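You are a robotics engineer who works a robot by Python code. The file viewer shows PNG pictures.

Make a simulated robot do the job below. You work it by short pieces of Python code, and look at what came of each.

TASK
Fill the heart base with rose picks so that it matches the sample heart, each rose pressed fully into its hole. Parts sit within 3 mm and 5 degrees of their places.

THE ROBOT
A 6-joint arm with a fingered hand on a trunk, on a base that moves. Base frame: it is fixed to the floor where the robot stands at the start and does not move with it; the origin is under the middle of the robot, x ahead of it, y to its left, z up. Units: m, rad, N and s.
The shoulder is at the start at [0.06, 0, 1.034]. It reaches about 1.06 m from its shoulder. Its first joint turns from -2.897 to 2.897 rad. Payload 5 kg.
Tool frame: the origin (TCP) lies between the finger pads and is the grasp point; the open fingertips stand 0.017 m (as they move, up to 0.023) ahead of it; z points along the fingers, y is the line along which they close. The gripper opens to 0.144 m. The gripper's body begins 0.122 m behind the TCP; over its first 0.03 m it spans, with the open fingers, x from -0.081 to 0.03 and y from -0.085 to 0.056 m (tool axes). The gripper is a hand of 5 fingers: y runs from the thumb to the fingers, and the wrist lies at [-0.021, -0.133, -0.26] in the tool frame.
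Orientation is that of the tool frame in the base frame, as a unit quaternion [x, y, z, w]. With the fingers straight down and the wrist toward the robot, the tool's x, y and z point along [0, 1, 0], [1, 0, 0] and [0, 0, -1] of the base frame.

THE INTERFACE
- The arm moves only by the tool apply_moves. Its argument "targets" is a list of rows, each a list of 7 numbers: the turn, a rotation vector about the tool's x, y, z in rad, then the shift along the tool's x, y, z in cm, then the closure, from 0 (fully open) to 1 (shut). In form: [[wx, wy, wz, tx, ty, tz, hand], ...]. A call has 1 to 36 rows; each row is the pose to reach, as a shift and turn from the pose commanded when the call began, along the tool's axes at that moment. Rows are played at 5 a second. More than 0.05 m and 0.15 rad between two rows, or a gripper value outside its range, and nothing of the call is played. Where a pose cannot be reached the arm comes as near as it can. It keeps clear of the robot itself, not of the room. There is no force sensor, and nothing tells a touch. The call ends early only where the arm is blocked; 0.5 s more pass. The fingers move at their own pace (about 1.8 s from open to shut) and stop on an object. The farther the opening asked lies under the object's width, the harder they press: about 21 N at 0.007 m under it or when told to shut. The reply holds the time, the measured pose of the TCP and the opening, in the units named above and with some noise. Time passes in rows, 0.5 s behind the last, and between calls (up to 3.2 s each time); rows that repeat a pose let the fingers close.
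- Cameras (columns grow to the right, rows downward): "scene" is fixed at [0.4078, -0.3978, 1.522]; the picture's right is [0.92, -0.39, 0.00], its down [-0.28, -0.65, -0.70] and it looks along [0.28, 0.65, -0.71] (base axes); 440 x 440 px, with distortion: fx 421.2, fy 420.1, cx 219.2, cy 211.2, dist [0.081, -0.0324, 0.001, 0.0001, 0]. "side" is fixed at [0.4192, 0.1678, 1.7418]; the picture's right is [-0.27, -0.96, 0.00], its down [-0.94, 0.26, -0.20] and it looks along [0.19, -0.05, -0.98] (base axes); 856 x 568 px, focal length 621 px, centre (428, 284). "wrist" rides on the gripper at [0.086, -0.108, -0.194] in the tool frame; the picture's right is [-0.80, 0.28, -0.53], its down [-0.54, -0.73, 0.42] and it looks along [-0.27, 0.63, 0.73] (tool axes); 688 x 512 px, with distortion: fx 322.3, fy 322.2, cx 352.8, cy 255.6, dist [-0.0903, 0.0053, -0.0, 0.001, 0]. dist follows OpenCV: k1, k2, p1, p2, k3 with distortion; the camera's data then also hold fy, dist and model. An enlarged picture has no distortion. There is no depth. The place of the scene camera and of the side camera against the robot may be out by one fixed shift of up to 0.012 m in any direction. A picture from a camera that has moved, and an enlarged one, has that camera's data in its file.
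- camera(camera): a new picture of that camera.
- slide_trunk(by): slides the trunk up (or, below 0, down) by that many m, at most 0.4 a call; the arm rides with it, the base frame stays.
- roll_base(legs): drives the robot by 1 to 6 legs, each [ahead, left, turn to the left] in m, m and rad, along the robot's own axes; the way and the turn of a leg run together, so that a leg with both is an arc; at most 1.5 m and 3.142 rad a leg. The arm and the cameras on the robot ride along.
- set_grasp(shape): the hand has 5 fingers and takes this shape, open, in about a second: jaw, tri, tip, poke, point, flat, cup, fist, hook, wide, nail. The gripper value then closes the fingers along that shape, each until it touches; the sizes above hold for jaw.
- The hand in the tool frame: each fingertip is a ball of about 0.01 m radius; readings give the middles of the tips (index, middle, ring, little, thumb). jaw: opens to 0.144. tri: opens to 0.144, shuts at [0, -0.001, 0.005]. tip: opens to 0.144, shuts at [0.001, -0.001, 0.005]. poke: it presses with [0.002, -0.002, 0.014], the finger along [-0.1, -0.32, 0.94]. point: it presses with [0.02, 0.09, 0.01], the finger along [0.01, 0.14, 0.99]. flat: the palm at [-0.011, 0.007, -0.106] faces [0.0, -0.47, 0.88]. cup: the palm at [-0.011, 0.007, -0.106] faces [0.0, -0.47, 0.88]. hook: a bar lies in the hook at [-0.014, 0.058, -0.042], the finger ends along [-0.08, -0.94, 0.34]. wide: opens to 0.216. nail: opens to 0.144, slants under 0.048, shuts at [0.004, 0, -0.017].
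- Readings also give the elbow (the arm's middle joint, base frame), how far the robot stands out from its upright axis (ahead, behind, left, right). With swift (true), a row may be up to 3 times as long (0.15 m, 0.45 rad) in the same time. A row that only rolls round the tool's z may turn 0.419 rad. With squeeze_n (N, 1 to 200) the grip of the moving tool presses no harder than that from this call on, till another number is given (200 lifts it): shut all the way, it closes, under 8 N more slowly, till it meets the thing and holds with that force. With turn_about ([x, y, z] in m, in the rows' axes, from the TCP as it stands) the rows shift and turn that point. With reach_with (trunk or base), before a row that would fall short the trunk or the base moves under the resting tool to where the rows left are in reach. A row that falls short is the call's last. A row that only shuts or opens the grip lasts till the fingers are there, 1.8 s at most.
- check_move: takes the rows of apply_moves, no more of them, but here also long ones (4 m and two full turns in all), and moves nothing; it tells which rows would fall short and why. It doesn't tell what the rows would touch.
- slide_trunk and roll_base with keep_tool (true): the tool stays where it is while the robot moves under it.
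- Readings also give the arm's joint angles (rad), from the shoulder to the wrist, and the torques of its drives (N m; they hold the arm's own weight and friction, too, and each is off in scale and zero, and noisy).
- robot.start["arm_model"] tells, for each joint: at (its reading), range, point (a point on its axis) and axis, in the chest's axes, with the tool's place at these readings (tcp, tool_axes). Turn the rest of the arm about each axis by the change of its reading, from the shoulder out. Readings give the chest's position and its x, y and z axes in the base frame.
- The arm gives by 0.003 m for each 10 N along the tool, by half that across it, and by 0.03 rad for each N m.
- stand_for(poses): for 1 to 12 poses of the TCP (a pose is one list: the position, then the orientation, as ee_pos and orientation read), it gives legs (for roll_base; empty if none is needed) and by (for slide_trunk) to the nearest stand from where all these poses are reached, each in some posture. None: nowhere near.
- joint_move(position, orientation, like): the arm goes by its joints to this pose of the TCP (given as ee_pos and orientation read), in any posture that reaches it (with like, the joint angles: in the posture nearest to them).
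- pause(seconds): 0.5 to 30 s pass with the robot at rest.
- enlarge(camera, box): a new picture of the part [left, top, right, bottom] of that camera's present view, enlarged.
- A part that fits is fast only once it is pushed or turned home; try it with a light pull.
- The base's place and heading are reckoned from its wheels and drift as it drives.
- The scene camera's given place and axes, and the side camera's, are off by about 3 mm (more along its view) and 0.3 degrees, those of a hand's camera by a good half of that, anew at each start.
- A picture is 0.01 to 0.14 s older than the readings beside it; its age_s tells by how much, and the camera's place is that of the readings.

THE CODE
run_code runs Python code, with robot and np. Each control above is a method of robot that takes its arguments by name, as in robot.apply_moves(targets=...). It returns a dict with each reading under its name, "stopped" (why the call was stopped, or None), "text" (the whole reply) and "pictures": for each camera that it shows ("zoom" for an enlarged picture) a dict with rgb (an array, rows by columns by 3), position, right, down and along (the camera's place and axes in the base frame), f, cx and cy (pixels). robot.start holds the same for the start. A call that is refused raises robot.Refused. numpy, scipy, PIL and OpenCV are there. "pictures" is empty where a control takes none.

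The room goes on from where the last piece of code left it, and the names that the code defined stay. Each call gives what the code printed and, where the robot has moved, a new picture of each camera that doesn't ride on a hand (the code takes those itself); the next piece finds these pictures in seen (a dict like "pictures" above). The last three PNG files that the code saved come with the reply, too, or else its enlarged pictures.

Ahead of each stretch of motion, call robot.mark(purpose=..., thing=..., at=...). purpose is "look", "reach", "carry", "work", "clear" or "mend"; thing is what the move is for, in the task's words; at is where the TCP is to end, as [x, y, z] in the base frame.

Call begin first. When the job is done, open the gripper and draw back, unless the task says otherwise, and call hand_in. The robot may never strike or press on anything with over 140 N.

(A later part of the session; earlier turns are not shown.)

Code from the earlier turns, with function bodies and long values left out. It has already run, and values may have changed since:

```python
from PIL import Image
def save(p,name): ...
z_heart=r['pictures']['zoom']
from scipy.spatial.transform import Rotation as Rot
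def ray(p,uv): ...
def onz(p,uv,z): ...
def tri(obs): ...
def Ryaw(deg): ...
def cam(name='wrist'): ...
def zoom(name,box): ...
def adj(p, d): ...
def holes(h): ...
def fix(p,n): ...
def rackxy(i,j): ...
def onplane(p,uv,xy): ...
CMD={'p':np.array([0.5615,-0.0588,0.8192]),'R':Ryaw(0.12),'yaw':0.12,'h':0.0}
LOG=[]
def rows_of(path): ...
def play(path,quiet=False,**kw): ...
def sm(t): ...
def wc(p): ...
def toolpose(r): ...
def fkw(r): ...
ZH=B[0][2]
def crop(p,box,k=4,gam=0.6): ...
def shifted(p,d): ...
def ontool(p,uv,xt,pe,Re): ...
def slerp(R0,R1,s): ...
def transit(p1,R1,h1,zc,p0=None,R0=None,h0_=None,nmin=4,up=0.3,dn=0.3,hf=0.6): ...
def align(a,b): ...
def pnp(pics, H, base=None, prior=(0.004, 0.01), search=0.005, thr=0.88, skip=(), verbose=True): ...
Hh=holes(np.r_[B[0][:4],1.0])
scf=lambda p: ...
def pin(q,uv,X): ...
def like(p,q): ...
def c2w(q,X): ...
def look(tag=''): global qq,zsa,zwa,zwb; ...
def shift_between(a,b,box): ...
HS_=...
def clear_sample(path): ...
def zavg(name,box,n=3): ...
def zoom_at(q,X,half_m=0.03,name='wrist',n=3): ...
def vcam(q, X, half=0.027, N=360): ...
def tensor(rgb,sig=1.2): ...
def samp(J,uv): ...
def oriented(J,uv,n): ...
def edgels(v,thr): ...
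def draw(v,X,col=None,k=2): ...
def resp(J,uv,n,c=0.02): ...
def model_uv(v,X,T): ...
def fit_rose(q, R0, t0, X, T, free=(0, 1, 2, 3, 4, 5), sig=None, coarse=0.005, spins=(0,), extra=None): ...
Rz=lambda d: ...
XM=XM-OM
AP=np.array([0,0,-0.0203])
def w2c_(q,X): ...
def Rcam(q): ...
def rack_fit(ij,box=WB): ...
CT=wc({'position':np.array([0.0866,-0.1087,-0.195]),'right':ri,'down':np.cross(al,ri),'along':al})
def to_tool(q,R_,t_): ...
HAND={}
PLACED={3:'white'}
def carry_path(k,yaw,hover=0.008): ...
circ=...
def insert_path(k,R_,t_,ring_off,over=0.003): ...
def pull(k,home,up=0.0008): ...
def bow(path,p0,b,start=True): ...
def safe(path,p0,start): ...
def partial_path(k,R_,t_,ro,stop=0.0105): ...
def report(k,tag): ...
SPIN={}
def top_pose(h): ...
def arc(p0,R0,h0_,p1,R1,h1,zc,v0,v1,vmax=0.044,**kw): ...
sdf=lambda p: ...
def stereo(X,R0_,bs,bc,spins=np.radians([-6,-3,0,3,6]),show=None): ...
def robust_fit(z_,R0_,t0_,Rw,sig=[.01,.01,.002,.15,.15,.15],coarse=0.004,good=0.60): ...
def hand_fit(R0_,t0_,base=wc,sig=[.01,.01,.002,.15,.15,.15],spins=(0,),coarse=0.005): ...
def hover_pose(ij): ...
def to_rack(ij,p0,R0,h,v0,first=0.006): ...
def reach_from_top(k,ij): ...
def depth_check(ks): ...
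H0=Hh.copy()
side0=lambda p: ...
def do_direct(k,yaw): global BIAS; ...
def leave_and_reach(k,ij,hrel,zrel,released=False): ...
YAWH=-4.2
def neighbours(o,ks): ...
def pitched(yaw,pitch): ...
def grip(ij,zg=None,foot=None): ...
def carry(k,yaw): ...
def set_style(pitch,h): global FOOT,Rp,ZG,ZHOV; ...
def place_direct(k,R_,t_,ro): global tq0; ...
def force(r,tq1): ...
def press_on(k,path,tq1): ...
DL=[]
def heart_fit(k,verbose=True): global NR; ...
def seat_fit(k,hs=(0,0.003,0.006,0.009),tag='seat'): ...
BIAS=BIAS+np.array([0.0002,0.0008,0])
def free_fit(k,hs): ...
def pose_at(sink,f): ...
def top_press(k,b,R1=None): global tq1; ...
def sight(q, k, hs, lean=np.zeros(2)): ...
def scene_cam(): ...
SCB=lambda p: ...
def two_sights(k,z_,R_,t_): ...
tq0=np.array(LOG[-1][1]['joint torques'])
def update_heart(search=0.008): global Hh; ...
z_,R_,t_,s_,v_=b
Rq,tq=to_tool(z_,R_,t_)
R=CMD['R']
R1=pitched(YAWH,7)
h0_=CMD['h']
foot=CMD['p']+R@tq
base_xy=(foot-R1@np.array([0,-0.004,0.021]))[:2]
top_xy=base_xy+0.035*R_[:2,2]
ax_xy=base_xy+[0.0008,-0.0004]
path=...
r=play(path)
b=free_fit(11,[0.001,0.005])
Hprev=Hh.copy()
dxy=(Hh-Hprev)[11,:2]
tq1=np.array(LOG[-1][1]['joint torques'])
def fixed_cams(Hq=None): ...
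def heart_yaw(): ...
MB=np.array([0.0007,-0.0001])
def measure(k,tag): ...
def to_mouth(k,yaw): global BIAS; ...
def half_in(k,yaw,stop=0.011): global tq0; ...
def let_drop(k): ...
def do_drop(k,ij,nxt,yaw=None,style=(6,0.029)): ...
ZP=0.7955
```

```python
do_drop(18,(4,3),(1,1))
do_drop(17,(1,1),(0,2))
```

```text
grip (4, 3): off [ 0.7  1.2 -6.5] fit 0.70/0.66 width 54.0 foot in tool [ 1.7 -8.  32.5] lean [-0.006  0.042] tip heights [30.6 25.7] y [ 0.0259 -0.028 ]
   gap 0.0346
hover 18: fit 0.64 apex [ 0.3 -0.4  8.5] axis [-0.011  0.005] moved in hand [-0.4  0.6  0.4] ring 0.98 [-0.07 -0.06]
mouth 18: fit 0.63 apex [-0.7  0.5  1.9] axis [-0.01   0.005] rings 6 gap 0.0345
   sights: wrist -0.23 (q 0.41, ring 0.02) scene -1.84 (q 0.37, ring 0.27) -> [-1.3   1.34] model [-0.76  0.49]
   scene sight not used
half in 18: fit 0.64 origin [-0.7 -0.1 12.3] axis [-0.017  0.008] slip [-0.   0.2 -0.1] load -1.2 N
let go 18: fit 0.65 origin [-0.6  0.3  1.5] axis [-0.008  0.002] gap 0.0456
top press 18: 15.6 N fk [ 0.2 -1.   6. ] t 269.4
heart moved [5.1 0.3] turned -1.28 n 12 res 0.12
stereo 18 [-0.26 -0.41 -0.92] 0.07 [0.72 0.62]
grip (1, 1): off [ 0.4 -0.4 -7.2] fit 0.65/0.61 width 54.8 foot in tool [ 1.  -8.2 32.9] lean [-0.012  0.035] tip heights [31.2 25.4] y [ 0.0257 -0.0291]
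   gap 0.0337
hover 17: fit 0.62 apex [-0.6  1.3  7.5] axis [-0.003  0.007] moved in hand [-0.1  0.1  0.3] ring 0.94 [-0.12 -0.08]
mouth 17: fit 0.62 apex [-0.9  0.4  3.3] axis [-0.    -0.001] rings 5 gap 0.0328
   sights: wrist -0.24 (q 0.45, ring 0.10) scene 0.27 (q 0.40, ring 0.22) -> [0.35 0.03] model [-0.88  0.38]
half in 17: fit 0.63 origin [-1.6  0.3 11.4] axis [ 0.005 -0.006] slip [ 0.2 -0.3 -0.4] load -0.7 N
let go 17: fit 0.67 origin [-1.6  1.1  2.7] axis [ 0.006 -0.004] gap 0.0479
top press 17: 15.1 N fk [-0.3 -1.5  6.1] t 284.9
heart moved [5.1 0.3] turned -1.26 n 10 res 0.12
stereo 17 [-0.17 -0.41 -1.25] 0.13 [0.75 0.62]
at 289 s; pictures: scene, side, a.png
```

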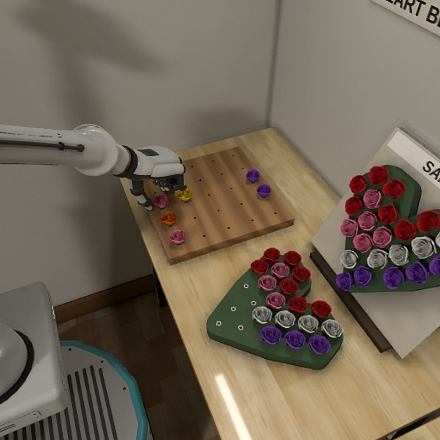

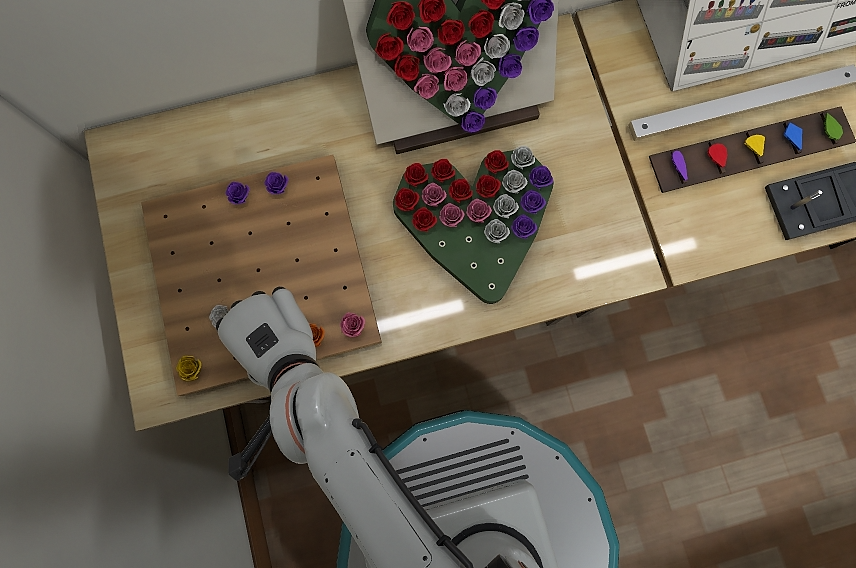

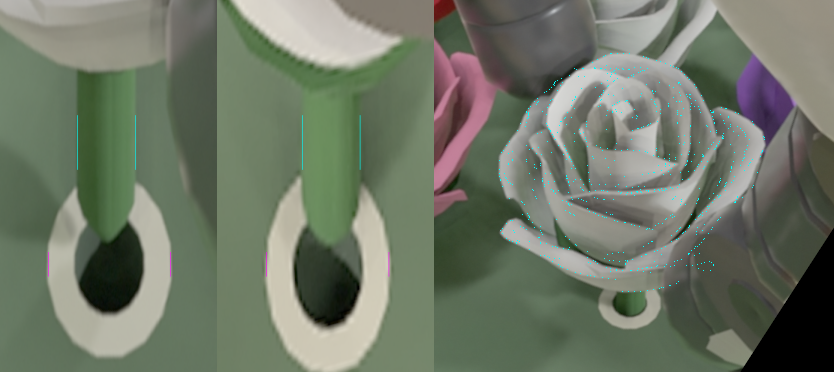

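```python
ZP=0.7963; MB=np.array([0.0009,-0.0002])
do_drop(16,(0,2),(0,0))
do_drop(15,(0,0),(4,2))
```

```text
grip (0, 2): off [-0.7 -0.8 -7.3] fit 0.67/0.64 width 53.8 foot in tool [ 0.5 -7.1 34.8] lean [0.003 0.014] tip heights [34.3 28. ] y [ 0.0258 -0.028 ]
   gap 0.0342
hover 16: fit 0.62 apex [-0.4 -0.6  6.7] axis [-0.     0.012] moved in hand [-0.1 -0.  -0. ] ring 0.96 [-0.08 -0.09]
mouth 16: fit 0.63 apex [-1.3  0.7  3.3] axis [-0.002  0.01 ] rings 4 gap 0.0344
   sights: wrist -0.18 (q 0.53, ring 0.10) scene -0.56 (q 0.33, ring 0.22) -> [-0.34  0.52] model [-1.32  0.74]
half in 16: fit 0.64 origin [-1.4  0.1 11.3] axis [-0.004  0.01 ] slip [-0.1  0.2  0.1] load 1.9 N
let go 16: fit 0.67 origin [-0.8  0.3  2.1] axis [-0.002  0.002] gap 0.0456
top press 16: 12.2 N fk [-0.2  0.4  5.2] t 301.9
heart moved [5.1 0.4] turned -1.25 n 8 res 0.11
stereo 16 [-0.21 -0.38 -0.96] 0.06 [0.74 0.61]
grip (0, 0): off [ 0.5  0.2 -6.9] fit 0.67/0.62 width 53.9 foot in tool [ 0.  -6.9 34. ] lean [0.001 0.074] tip heights [35.1 26.2] y [ 0.0277 -0.0262]
   gap 0.0357
hover 15: fit 0.21 apex [ 0.5 -0.1  7.4] axis [ 0.086 -0.004] moved in hand [-0.4  2.9  0.7] ring 0.20 [0. 0.]
Traceback (most recent call last):
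  File "code94", line 4, in <module>
    do_drop(15,(0,0),(4,2))
    ~~~~~~~^^^^^^^^^^^^^^^^
  File "code92", line 45, in do_drop
    o=half_in(k,heart_yaw() if yaw is None else yaw,stop=0.0115)
  File "code92", line 32, in half_in
    xy,home,pic=to_mouth(k,yaw); R1=CMD['R']; tq0=np.array(LOG[-1][1]['joint torques'])
                ~~~~~~~~^^^^^^^
  File "code92", line 18, in to_mouth
    assert s_>0.55 and np.hypot(*e[:2])<0.0045 and e[2]>0.004
           ^^^^^^^^^^^^^^^^^^^^^^^^^^^^^^^^^^^^^^^^^^^^^^^^^^
AssertionError
at 310 s; pictures: scene, side, a.png
```

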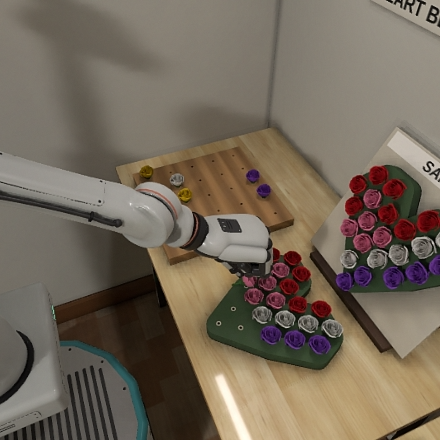

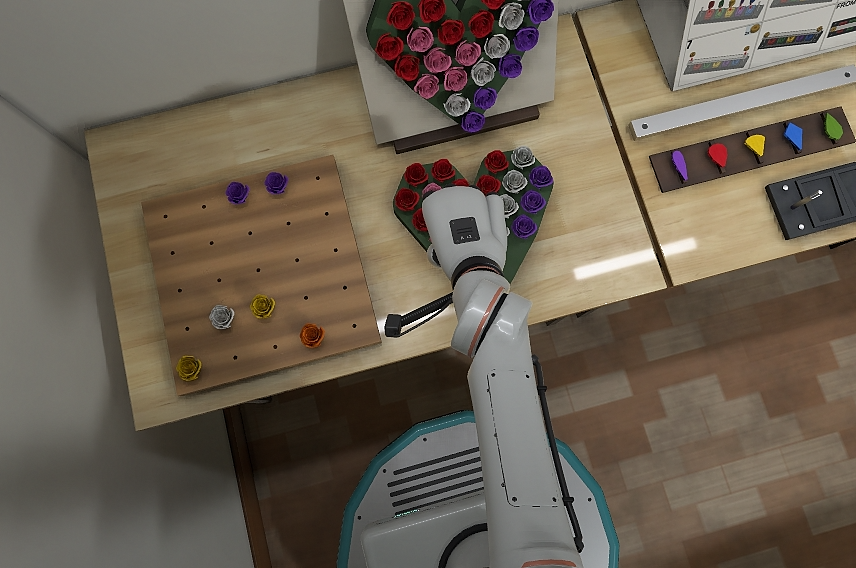

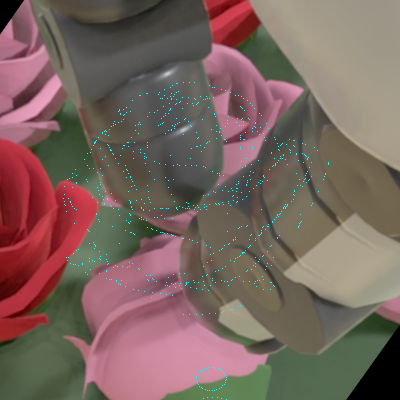

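```python
print(LOG[-1][1]['finger_gap'],LOG[-1][1]['fingertips'][0],LOG[-1][1]['fingertips'][4],CMD['p'],LOG[-1][1]['ee_pos'])
zwA=zavg('wrist',[230,270,400,420],2); save({'rgb':crop(zwA,(0,0,688,512),1,0.7)},'a.png')
zsA=zavg('scene',[215,245,295,325],3); save({'rgb':crop(zsA,(0,0,440,440),2,0.7)},'b.png')
wA=cam(); save(wA,'c.png')
```

```text
0.016 [0.0009, 0.0207, 0.0054] [0.0004, -0.0168, 0.0045] [0.6706 0.0725 0.8083] [0.6711, 0.0731, 0.8078]
at 310 s; pictures: a.png, b.png, c.png
```

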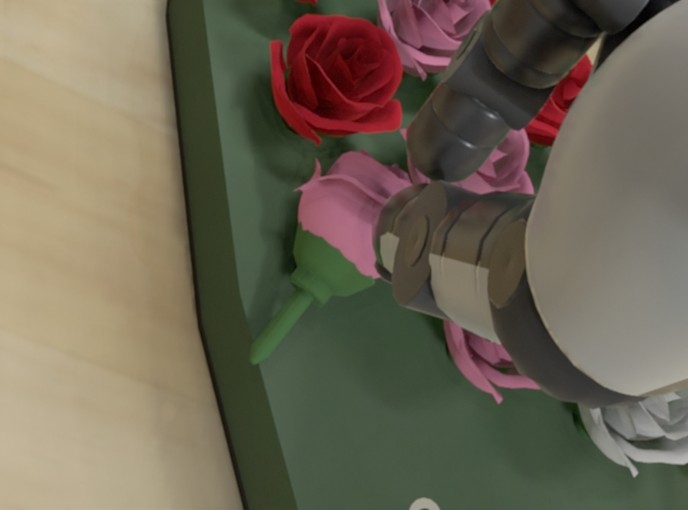

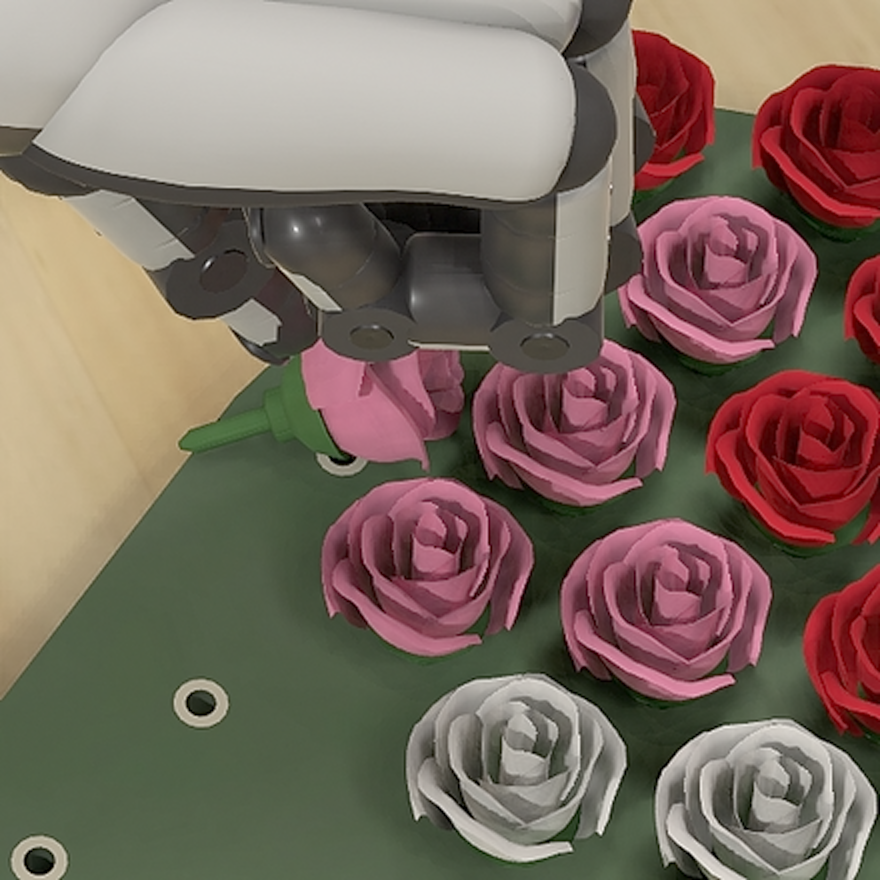

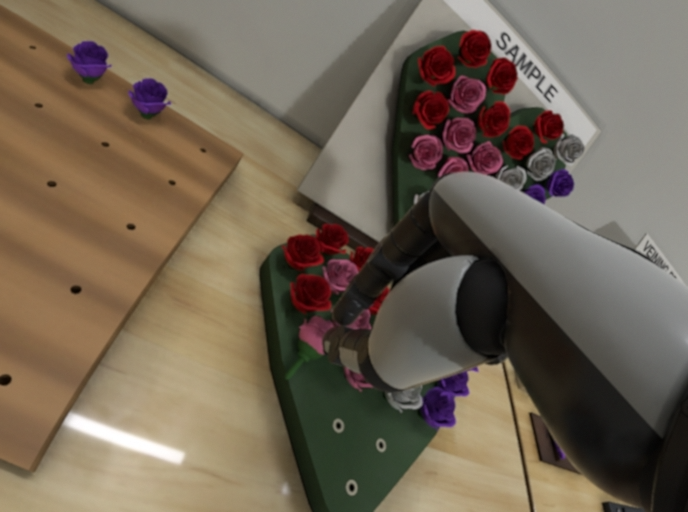

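```python
update_heart()
d0=np.mean(DL[-8:],0); b0=lambda p:adj(wc(p),d0)
pics=[zoom('wrist',[260,390,420,510])]; d=pnp(pics,Hh,b0,prior=(0.002,0.004),skip=tuple(PLACED)); baseA=lambda p:adj(b0(p),d)
qa=baseA(zwA); qs=SCB(zsA)
tip,e1=tri([(qa,(254,362)),(qs,(180/2,447/2))]); neck,e2=tri([(qa,(310,286)),(qs,(283/2,415/2))])
ax=(neck-tip)/np.linalg.norm(neck-tip); print(tip,e1[0],neck,e2[0],ax,np.linalg.norm(neck-tip),'rel. hole',(tip-Hh[15])*1000,(neck-Hh[15])*1000)
def wire(o,ax):
    Rw=align(np.array([0,0,1.]),ax)
    return np.vstack([(circ*rad+[0,0,h])@Rw.T+o for rad,h in [(0.0025,-0.0167),(0.0025,-0.008),(0.0055,0),(0.0176,0.02),(0.0176,0.034)]])
o_=tip+ax*0.0203
Image.fromarray(np.hstack([draw(qa,wire(o_,ax),k=1)[100:440,200:500],draw(qs,wire(o_,ax),k=2)[280:620,150:550]])).save('a.png')
print(o_+ax*0.024,Hh[[10,11,16,15]])
```

```text
heart moved [5.1 0.3] turned -1.28 n 3 res 0.06
pnp 3 [19, 20, 21] [-1.3  0.6  0.5 -2.7  0.8 -1.3] rms px 0.06
[0.6397 0.0847 0.7465] 3.0935618513472475e-05 [0.6589 0.0785 0.7543] 8.83347448013762e-05 [ 0.8874 -0.2866  0.361 ] 0.021622641158748734 rel. hole [-28.9585  13.0569   1.1335] [-9.7699  6.8607  8.9403]
[0.679  0.072  0.7625] [[0.7097 0.0902 0.7453]
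 [0.7052 0.0454 0.7453]
 [0.6642 0.0268 0.7453]
 [0.6687 0.0716 0.7453]]
at 310 s; pictures: a.png
```

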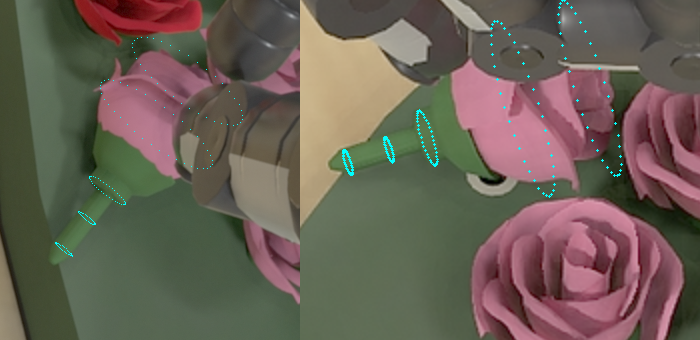

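```python
def ontool_w(p,uv,xt):
    q=like(p,CT); dd=ray(q,uv); return q['position']+dd*((xt-q['position'][0])/dd[:,0])[:,None]
zt_=zavg('wrist',[300,225,440,385],3); save({'rgb':crop(zt_,(0,0,688,512),1.5,0.5)},'a.png')
zs_=zavg('scene',[215,235,275,295],4); save({'rgb':crop(zs_,(0,0,440,440),2,0.5)},'b.png')
# heart outline near the rose, from the first side picture, moved with the heart
a=H0[:,0]+1j*H0[:,1]; b_=Hh[:,0]+1j*Hh[:,1]; s=np.vdot(a-a.mean(),b_-b_.mean()); s/=abs(s)
Eo=onz(side0(z_heart),[(171,245),(235,318),(303,392),(380,458),(462,525)],ZH); c=b_.mean()+s*(Eo[:,0]+1j*Eo[:,1]-a.mean()); print(np.c_[c.real,c.imag])
print(ontool_w(zwA,[(415,245),(505,262)],0.012))
```

```text
[[0.7494 0.1342]
 [0.7016 0.1132]
 [0.6533 0.0907]
 [0.6083 0.0627]
 [0.5626 0.0327]]
[[ 0.012  -0.0285 -0.0189]
 [ 0.012  -0.0402 -0.0558]]
at 310 s; pictures: a.png, b.png
```

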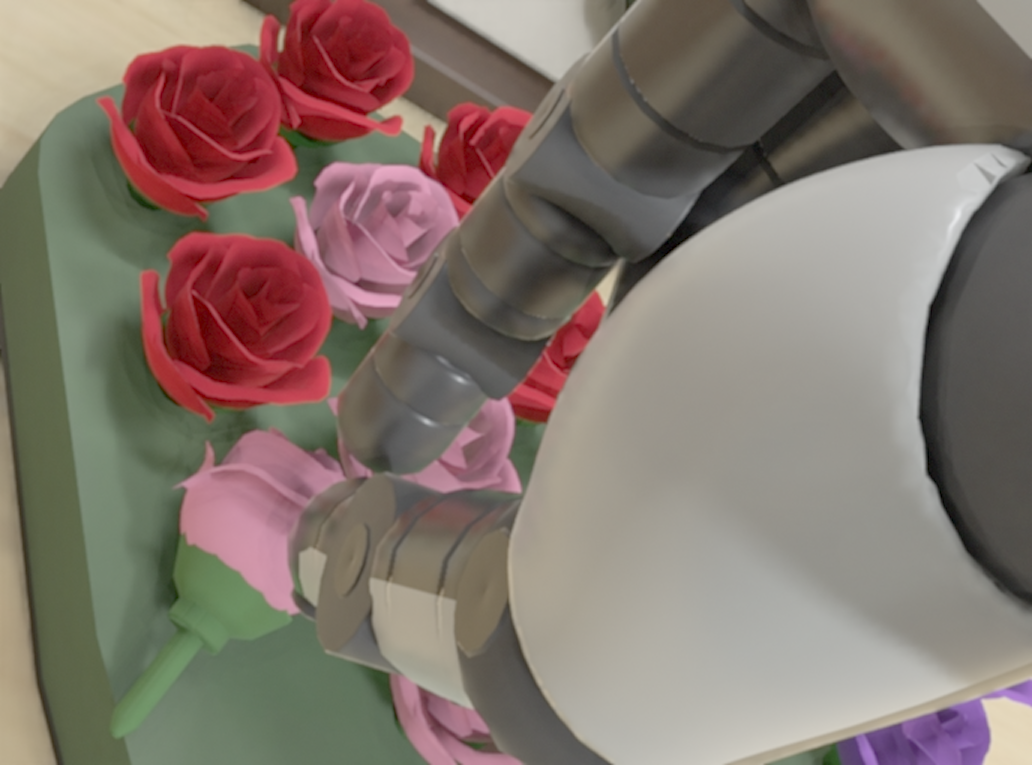

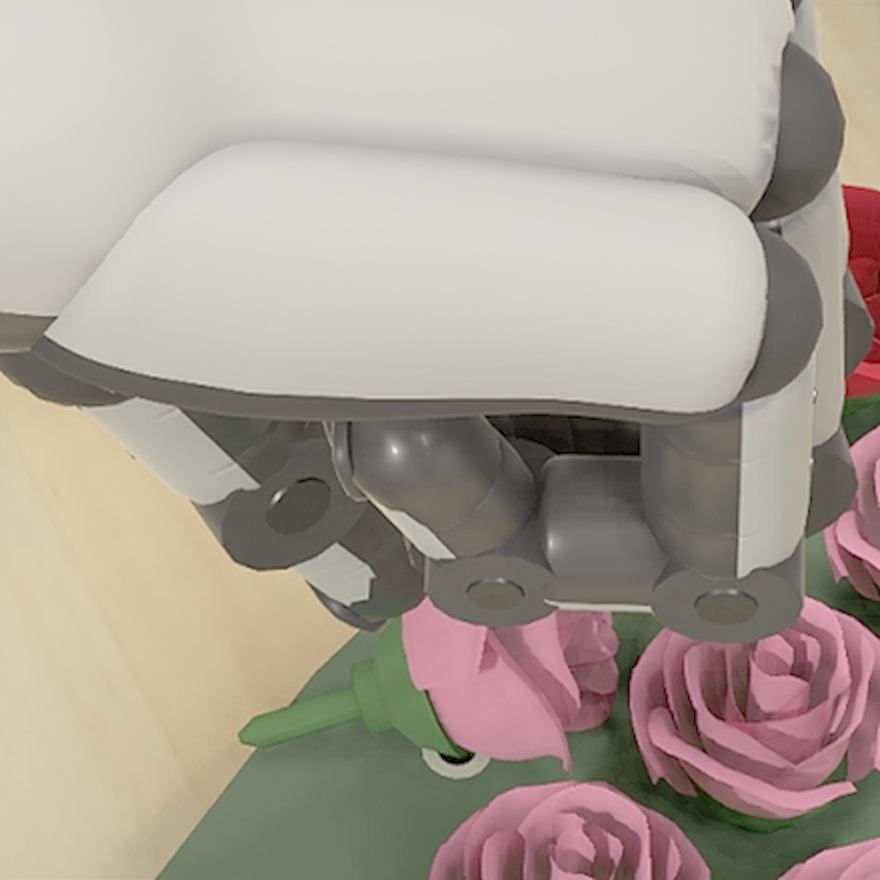

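```python
qa2=baseA(zt_); qs2=SCB(zs_); pe_=c2w(qa2,w2c_(CT,np.zeros(3))); Rw_=Rcam(qa2)@Rcam(CT).T
for nm,a,b_ in [('nail end',(305,612),(377,631)),('stem tip',(114,733),(241,738))]:
    X,e=tri([(qa2,np.array(a)/1.5),(qs2,np.array(b_)/2)]); print(nm,X,Rw_.T@(X-pe_),e[0])
LY={'tip':tip.copy(),'ax':ax.copy()}
def hand_spheres(gi,gt):
    S=[]
    for f in np.linspace(0,1,4):
        S.append((0,-gt+0.002-f*(0.012+0.002-0.1*(gt-0.017)),0.008-f*0.027,0.011+0.0025*f)); S.append((0.001,gi+f*0.011,0.006-f*0.020,0.010+0.001*f))
    S+=[(0,-gt+0.003,0.017,0.004),(0,-0.040-0.6*(gt-0.017),-0.056,0.014),(0.008,gi+0.021,-0.042,0.012)]
    return np.vstack([S,HS_[3:],[(0.01,-0.055,-0.1,0.024),(0,0,-0.15,0.04),(0,-0.06,-0.17,0.04)]])
def d_rose(X,o,axis=np.array([0,0,1.])):
    h=(X-o)@axis; rr=np.linalg.norm(X-o-h[:,None]*axis,axis=1); P_=np.c_[rr,h]
    poly=np.array([(0,0.0345),(0.0178,0.0345),(0.0178,0.020),(0.0125,0.008),(0.0055,0.001),(0.0055,0),(0.0025,0),(0.0025,-0.0167),(0,-0.0203)]); dmin=np.full(len(X),1.)
    for A_,B_ in zip(poly,poly[1:]):
        t=np.clip((P_-A_)@(B_-A_)/((B_-A_)@(B_-A_)),0,1); dmin=np.minimum(dmin,np.linalg.norm(P_-A_-t[:,None]*(B_-A_),axis=1))
    return dmin
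def lying_grasp(tip,ax,h,alpha,roll,dz=0.0):
    az=np.degrees(np.arctan2(ax[1],ax[0]))
    R=Rot.from_rotvec(-np.radians(roll)*ax).as_matrix()@Ryaw(az+90)@Rot.from_euler('y',alpha,degrees=True).as_matrix()
    c=tip+ax*(0.0203+h)+[0,0,dz]
    return c-R@np.array([0.0004,-0.0025,0.006]),R
def clearance(p,R,gi,gt):
    S=hand_spheres(gi,gt); X=p+S[:,:3]@R.T
    nb={k:(d_rose(X,Hh[k])-S[:,3]).min() for k in PLACED}; k=min(nb,key=nb.get)
    return k,round(nb[k]*1000,1),'floor thumb %.1f index %.1f'%(((X[:,2]-S[:,3]-ZH)[[0,8]].min())*1000,(X[1,2]-S[1,3]-ZH)*1000)
for h in [0.0,0.004,0.008]:
    for alpha in [-25,-10,0,10]:
        for roll in [8,18]:
            p,R=lying_grasp(tip,ax,h,alpha,roll,0.0015)
            print(h,alpha,roll,'hand dir',(-R[:,2]).round(2),clearance(p,R,0.027,0.029),'| shut',clearance(p,R,0.018,0.021)[:2])
```

```text
nail end [0.6546 0.0722 0.7803] [-0.0016 -0.0187  0.0244] 0.000677318458443083
stem tip [0.64   0.0851 0.7461] [ 0.0102 -0.0405  0.0551] 6.894413840572412e-05
0.0 -25 8 hand dir [-0.36  0.26  0.9 ] (16, np.float64(3.3), 'floor thumb -0.7 index -4.1') | shut (16, np.float64(8.1))
0.0 -25 18 hand dir [-0.29  0.42  0.86] (16, np.float64(5.3), 'floor thumb 3.4 index -8.8') | shut (16, np.float64(10.5))
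0.0 -10 8 hand dir [-0.12  0.18  0.98] (16, np.float64(0.7), 'floor thumb -1.7 index -4.0') | shut (16, np.float64(3.8))
0.0 -10 18 hand dir [-0.06  0.34  0.94] (16, np.float64(4.4), 'floor thumb 2.5 index -8.6') | shut (16, np.float64(8.5))
0.0 0 8 hand dir [0.04 0.12 0.99] (16, np.float64(-2.7), 'floor thumb -1.9 index -3.9') | shut (16, np.float64(0.6))
0.0 0 18 hand dir [0.1  0.27 0.96] (16, np.float64(2.1), 'floor thumb 2.2 index -8.5') | shut (10, np.float64(4.1))
0.0 10 8 hand dir [0.2  0.06 0.98] (16, np.float64(-6.1), 'floor thumb -1.8 index -3.8') | shut (16, np.float64(-2.7))
0.0 10 18 hand dir [0.26 0.19 0.95] (10, np.float64(-3.2), 'floor thumb 2.3 index -8.4') | shut (10, np.float64(-3.2))
0.004 -25 8 hand dir [-0.36  0.26  0.9 ] (16, np.float64(0.4), 'floor thumb 0.8 index -2.7') | shut (16, np.float64(5.2))
0.004 -25 18 hand dir [-0.29  0.42  0.86] (16, np.float64(2.5), 'floor thumb 4.9 index -7.3') | shut (16, np.float64(8.1))
0.004 -10 8 hand dir [-0.12  0.18  0.98] (16, np.float64(-2.3), 'floor thumb -0.2 index -2.5') | shut (16, np.float64(1.5))
0.004 -10 18 hand dir [-0.06  0.34  0.94] (16, np.float64(1.6), 'floor thumb 3.9 index -7.2') | shut (16, np.float64(6.0))
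0.004 0 8 hand dir [0.04 0.12 0.99] (16, np.float64(-4.6), 'floor thumb -0.4 index -2.4') | shut (16, np.float64(-1.4))
0.004 0 18 hand dir [0.1  0.27 0.96] (16, np.float64(-0.6), 'floor thumb 3.7 index -7.1') | shut (16, np.float64(4.1))
0.004 10 8 hand dir [0.2  0.06 0.98] (16, np.float64(-6.8), 'floor thumb -0.4 index -2.3') | shut (16, np.float64(-4.1))
0.004 10 18 hand dir [0.26 0.19 0.95] (16, np.float64(-2.8), 'floor thumb 3.7 index -7.0') | shut (10, np.float64(-1.4))
0.008 -25 8 hand dir [-0.36  0.26  0.9 ] (16, np.float64(-2.2), 'floor thumb 2.2 index -1.2') | shut (16, np.float64(2.6))
0.008 -25 18 hand dir [-0.29  0.42  0.86] (16, np.float64(-0.0), 'floor thumb 6.3 index -5.9') | shut (16, np.float64(5.9))
0.008 -10 8 hand dir [-0.12  0.18  0.98] (16, np.float64(-5.2), 'floor thumb 1.2 index -1.1') | shut (16, np.float64(-0.3))
0.008 -10 18 hand dir [-0.06  0.34  0.94] (16, np.float64(-0.8), 'floor thumb 5.4 index -5.8') | shut (16, np.float64(3.8))
0.008 0 8 hand dir [0.04 0.12 0.99] (16, np.float64(-7.3), 'floor thumb 1.0 index -1.0') | shut (16, np.float64(-2.6))
0.008 0 18 hand dir [0.1  0.27 0.96] (16, np.float64(-2.7), 'floor thumb 5.1 index -5.7') | shut (16, np.float64(2.1))
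0.008 10 8 hand dir [0.2  0.06 0.98] (16, np.float64(-9.2), 'floor thumb 1.1 index -0.9') | shut (16, np.float64(-4.7))
0.008 10 18 hand dir [0.26 0.19 0.95] (16, np.float64(-4.7), 'floor thumb 5.2 index -5.6') | shut (16, np.float64(0.4))
at 310 s; pictures: none, as the robot has not moved
```

```python
Rn=Ryaw(66); cN=tip+ax*(0.0203-0.008); print(cN)
p0=CMD['p'].copy(); R0=CMD['R'].copy(); p1=np.r_[cN[:2]+[0.002,0],0.825]
n=11; path=[(np.r_[p0[:2]+(p1-p0)[:2]*sm((k-1)/(n-1)),p0[2]+(p1-p0)[2]*min(1,k/2)],slerp(R0,Rn,max(0,(k-1))/(n-1)),1.0) for k in range(1,n+1)]
print(clear_sample(path),robot.check_move(targets=rows_of(path+[(np.r_[p1[:2],0.75],Rn,1.0)]))['text'][:60])
robot.mark(purpose='mend',thing='pink rose pick',at=list(map(float,cN)))
r=play(path)
r=robot.set_grasp(shape='nail'); print(r['fingertips'],r['finger_gap'])
r=play([(p1-[0,0,0.006],Rn,0.87),(p1-[0,0,0.012],Rn,0.87),(p1-[0,0,0.012],Rn,0.87)]); print(r['text'])
zt_=zavg('wrist',[270,250,420,400],3); save({'rgb':crop(zt_,(0,0,688,512),1,0.5)},'a.png')
zs_=zavg('scene',[205,240,285,320],4); save({'rgb':crop(zs_,(0,0,440,440),2,0.5)},'b.png')
zd_=zavg('side',[380,190,490,290],2); save({'rgb':crop(zd_,(0,0,856,568),1,0.6)},'c.png')
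```

```text
[0.6506 0.0811 0.7509]
0.13167450431069289 every row is in reach
fingertips at the last pose, as now be
t=312.4 cmd=[0.6526 0.0811 0.825 ] err=[ 1.3 -0.2 -0.7] rot=[-2.8 -3.5  1.7] gap=0.0 idx=[0.0018, 0.0066, 0.005] th=[-0.0004, -0.0083, 0.0036] stop=None
[[0.0, 0.0793, 0.0045], [-0.013, -0.0044, -0.068], [-0.0346, -0.0084, -0.0833], [-0.0521, -0.0111, -0.0922], [0.0008, -0.0798, 0.0033]] 0.1318
t=314.4 cmd=[0.6526 0.0811 0.813 ] err=[-0.3 -0.3 -0.5] rot=[-2.   0.4 -2.2] gap=0.0689 idx=[-0.0008, 0.0377, -0.0049] th=[0.0003, -0.048, 0.0039] stop=None
time_s: 314.4
ee_pos: [0.6523, 0.0808, 0.8125]
orientation: [0.209, 0.978, -0.001, 0.0]
finger_gap: 0.0689
shape: nail
fingertips: [[-0.0008, 0.0377, -0.0049], [-0.0112, -0.0049, -0.0666], [-0.0349, -0.0099, -0.0789], [-0.051, -0.0121, -0.0885], [0.0003, -0.048, 0.0039]]
joint angles: [0.377, 0.234, 0.0, 1.742, 0.274, 1.454, -2.21]
joint torques: [0.3, -35.58, 0.39, -14.46, 2.65, 1.24, 0.2]
elbow: [0.2518, 0.0962, 1.1982]
joints allow a turn about the tool's z of: [1.047, -0.698]
trunk travel left (down, up): [-0.273, 0.317]
robot x, y, heading: [0.0807, 0.1388, 0.003]
stands out: [0.666, 0.319, 0.319, 0.319]
chest position: [0.0812, 0.1392, 0.8642]
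chest axes: [[1.0, -0.0021, -0.0009], [0.0021, 1.0, 0.0], [0.0009, 0.0, 1.0]]
at 315 s; pictures: scene, side, a.png, b.png, c.png
```

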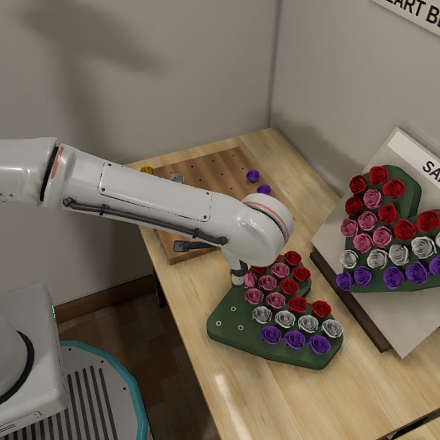

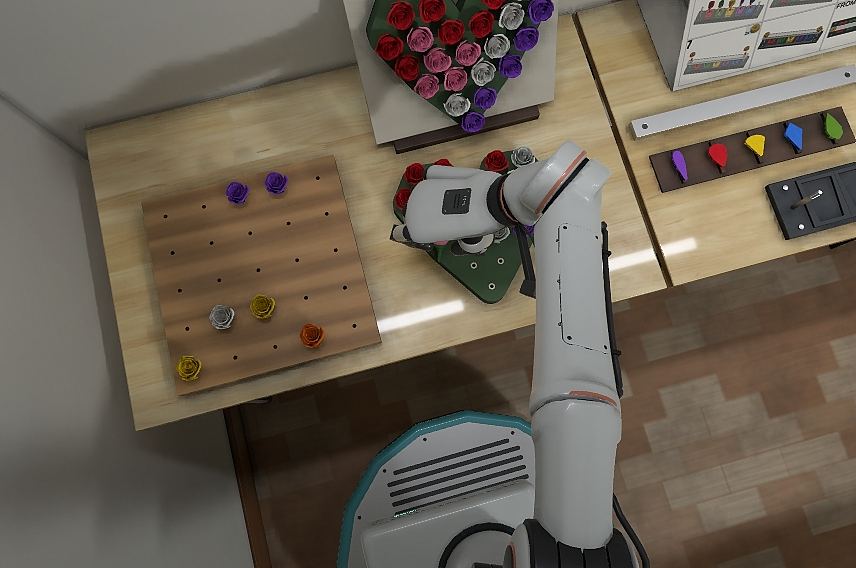

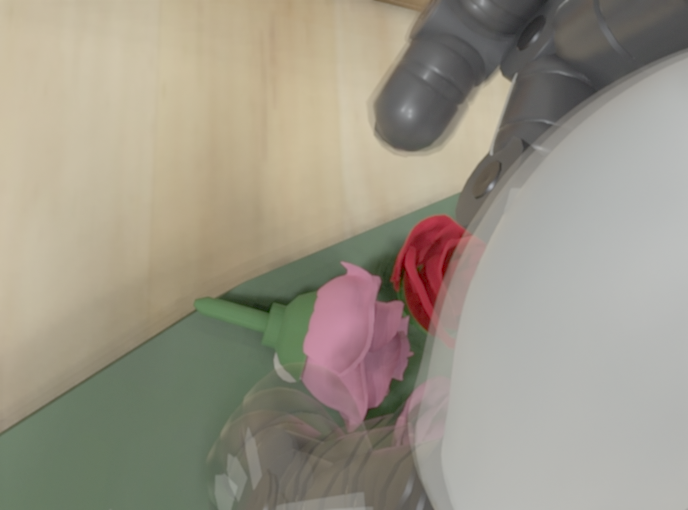

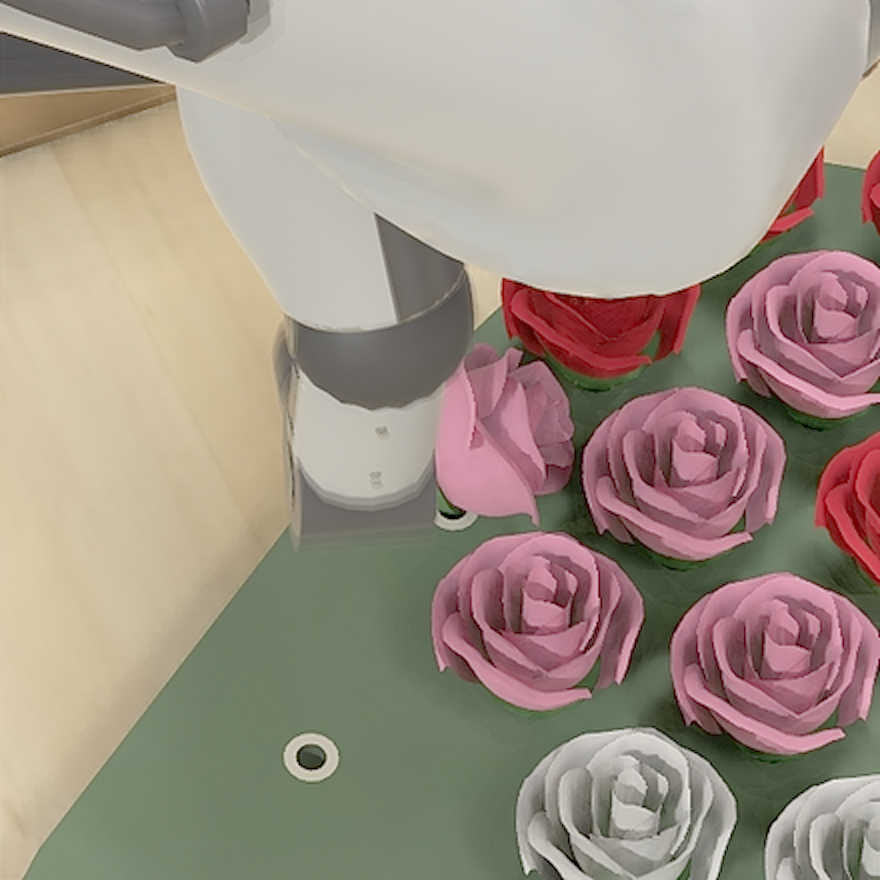

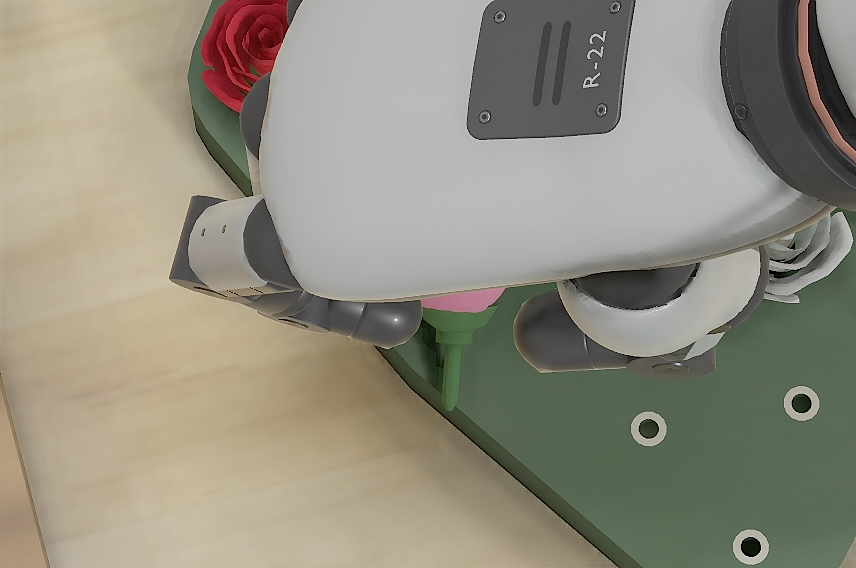

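```python
r=robot.pause(seconds=0.8); LOG.append((dict(CMD),{k:v for k,v in r.items() if k not in('pictures','text')})); print(r['time_s'],r['finger_gap'],r['fingertips'],r['ee_pos'])
zt_=zavg('wrist',[270,250,420,400],3); save({'rgb':crop(zt_,(0,0,688,512),1,0.5)},'a.png')
zs_=zavg('scene',[205,240,285,320],4); save({'rgb':crop(zs_,(0,0,440,440),2,0.5)},'b.png')
zd_=zavg('side',[380,190,490,290],2); save({'rgb':crop(zd_,(0,0,856,568),1,0.6)},'c.png')
```

```text
316.2 0.019 [[0.0038, 0.0198, -0.0162], [-0.0112, -0.0049, -0.0666], [-0.0349, -0.0099, -0.0789], [-0.0522, -0.0123, -0.0889], [0.003, -0.0221, -0.0175]] [0.6524, 0.0808, 0.8125]
at 316 s; pictures: scene, side, a.png, b.png, c.png
```

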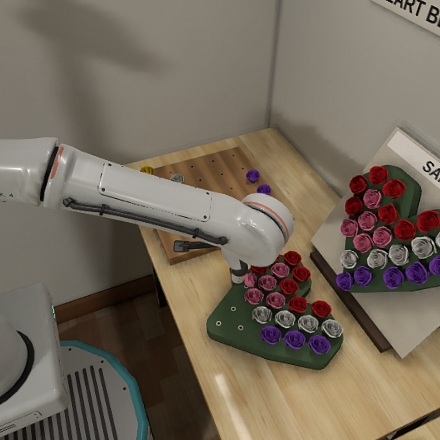

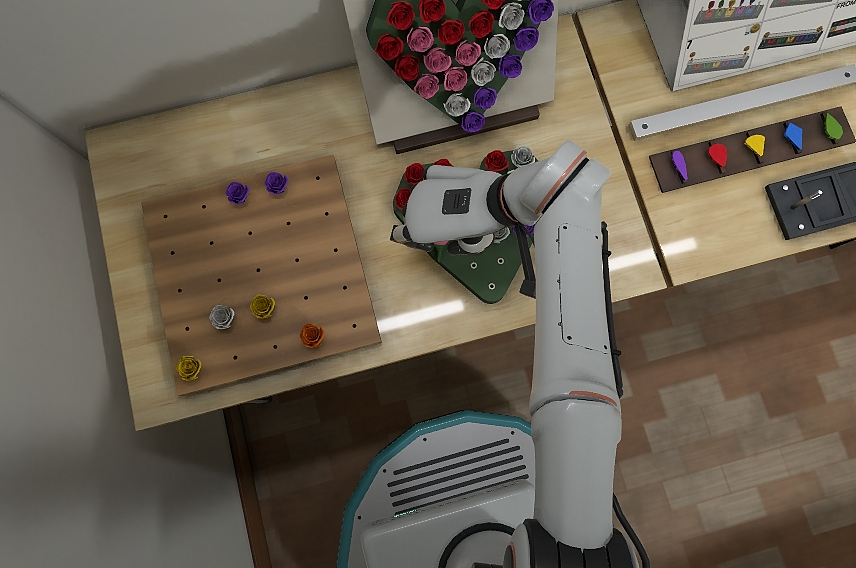

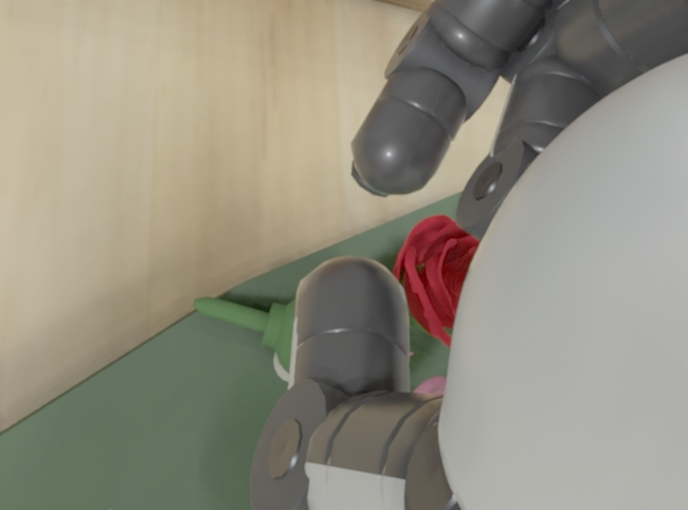

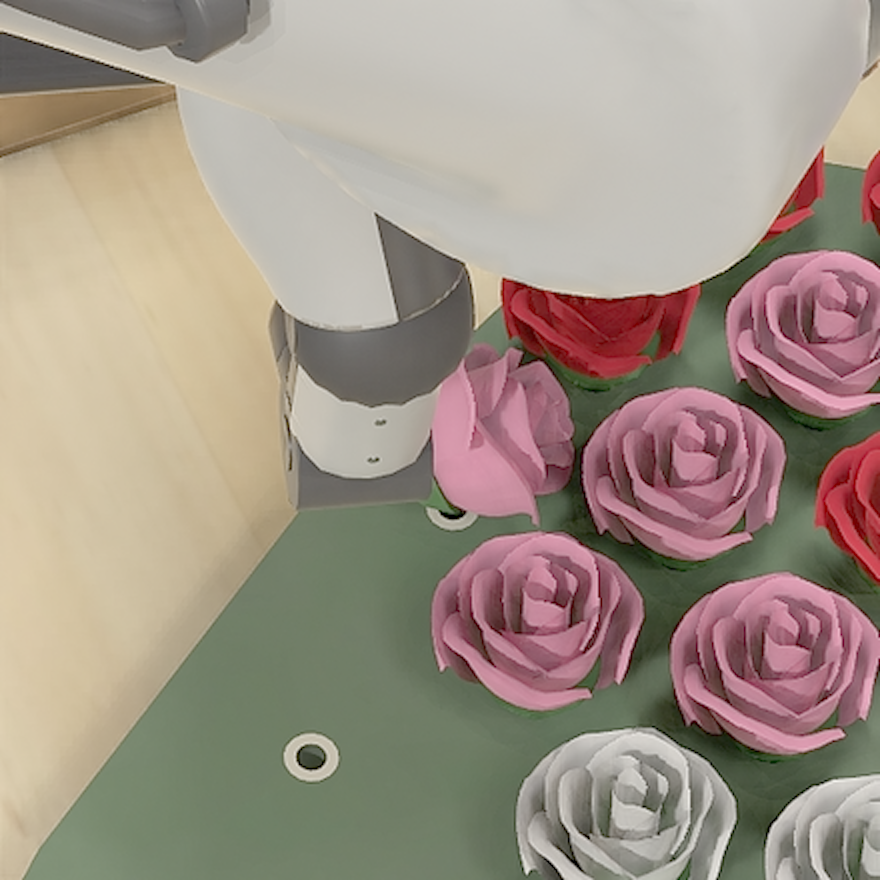

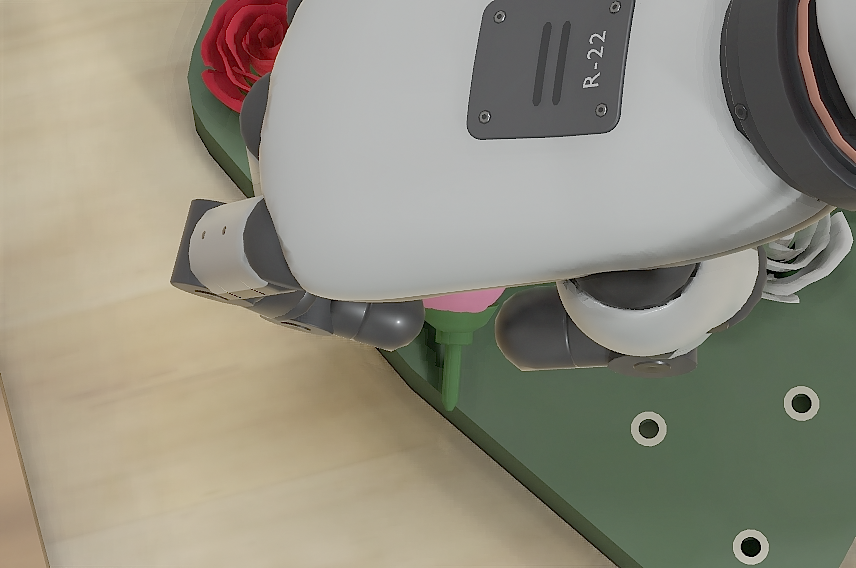

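```python
d0=np.mean(DL[-8:],0); b0=lambda p:adj(wc(p),d0)
pics=[zoom('wrist',[150,330,380,512])]; d=pnp(pics,Hh,b0,prior=(0.002,0.004),skip=tuple(PLACED),search=0.006); baseN=lambda p:adj(b0(p),d)
qa=baseN(zt_); qd=side0(zd_); pe_=c2w(qa,w2c_(CT,np.zeros(3))); Rw_=Rcam(qa)@Rcam(CT).T; print('TCP by camera',pe_,'cmd',CMD['p'])
res={}
for nm,a,b_ in [('thumb ball',(352,309),(537,328)),('index ball',(392,155),(392,318)),('stem tip',(195,303),(449,411)),('collar',(272,323),(454,341)),('thumb IP disc',(285,447),(656,366)),('index DIP disc',(408,41),(295,324))]:
    X,e=tri([(qa,a),(qd,b_)]); res[nm]=X; print(nm,X,'tool',Rw_.T@(X-pe_),round(e[0]*1000,2),'mm/px',round(1000*np.linalg.norm(X-qa['position'])/qa['f'],3))
print('middle DIP',ontool_w(zt_,[(487,180)],-0.001))
```

```text
pnp 3 [19, 20, 21] [-1.8 -3.2  1.3  2.8 -2.2  4. ] rms px 0.12
TCP by camera [0.6493 0.0838 0.8126] cmd [0.6526 0.0811 0.813 ]
thumb ball [0.6368 0.0645 0.8302] tool [ 0.0036 -0.0226 -0.0177] 0.45 mm/px 0.201
index ball [0.6511 0.1001 0.8261] tool [ 0.005   0.0157 -0.0135] 0.22 mm/px 0.221
stem tip [0.6397 0.0852 0.7465] tool [ 0.0092 -0.0029  0.066 ] 0.42 mm/px 0.274
collar [0.6571 0.079  0.7564] tool [-0.0091 -0.0014  0.0561] 0.47 mm/px 0.272
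thumb IP disc [0.6165 0.0384 0.8393] tool [ 0.0114 -0.0547 -0.0269] 0.49 mm/px 0.181
index DIP disc [0.6547 0.1261 0.8314] tool [ 0.0124  0.0409 -0.0187] 0.23 mm/px 0.228
middle DIP [[-0.001   0.0005 -0.0458]]
at 316 s; pictures: 1288_zoom.png
```

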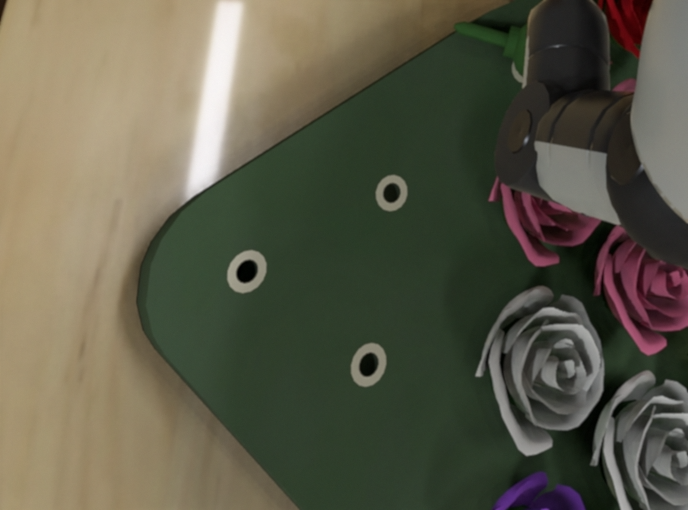

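```python
import inspect
zs=zavg('side',[380,190,490,290]); zw=zavg('wrist',[270,250,420,400]); sc=cam('scene'); sd=cam('side'); wr=cam('wrist')
save(zs,'a.png'); save(zw,'b.png')
im=np.zeros((568,856+440,3),np.uint8); im[:,:856]=np.asarray(sd['rgb']); im[:440,856:]=np.asarray(sc['rgb']); Image.fromarray(im).save('c.png')
```

```text
at 316 s; pictures: a.png, b.png, c.png
```

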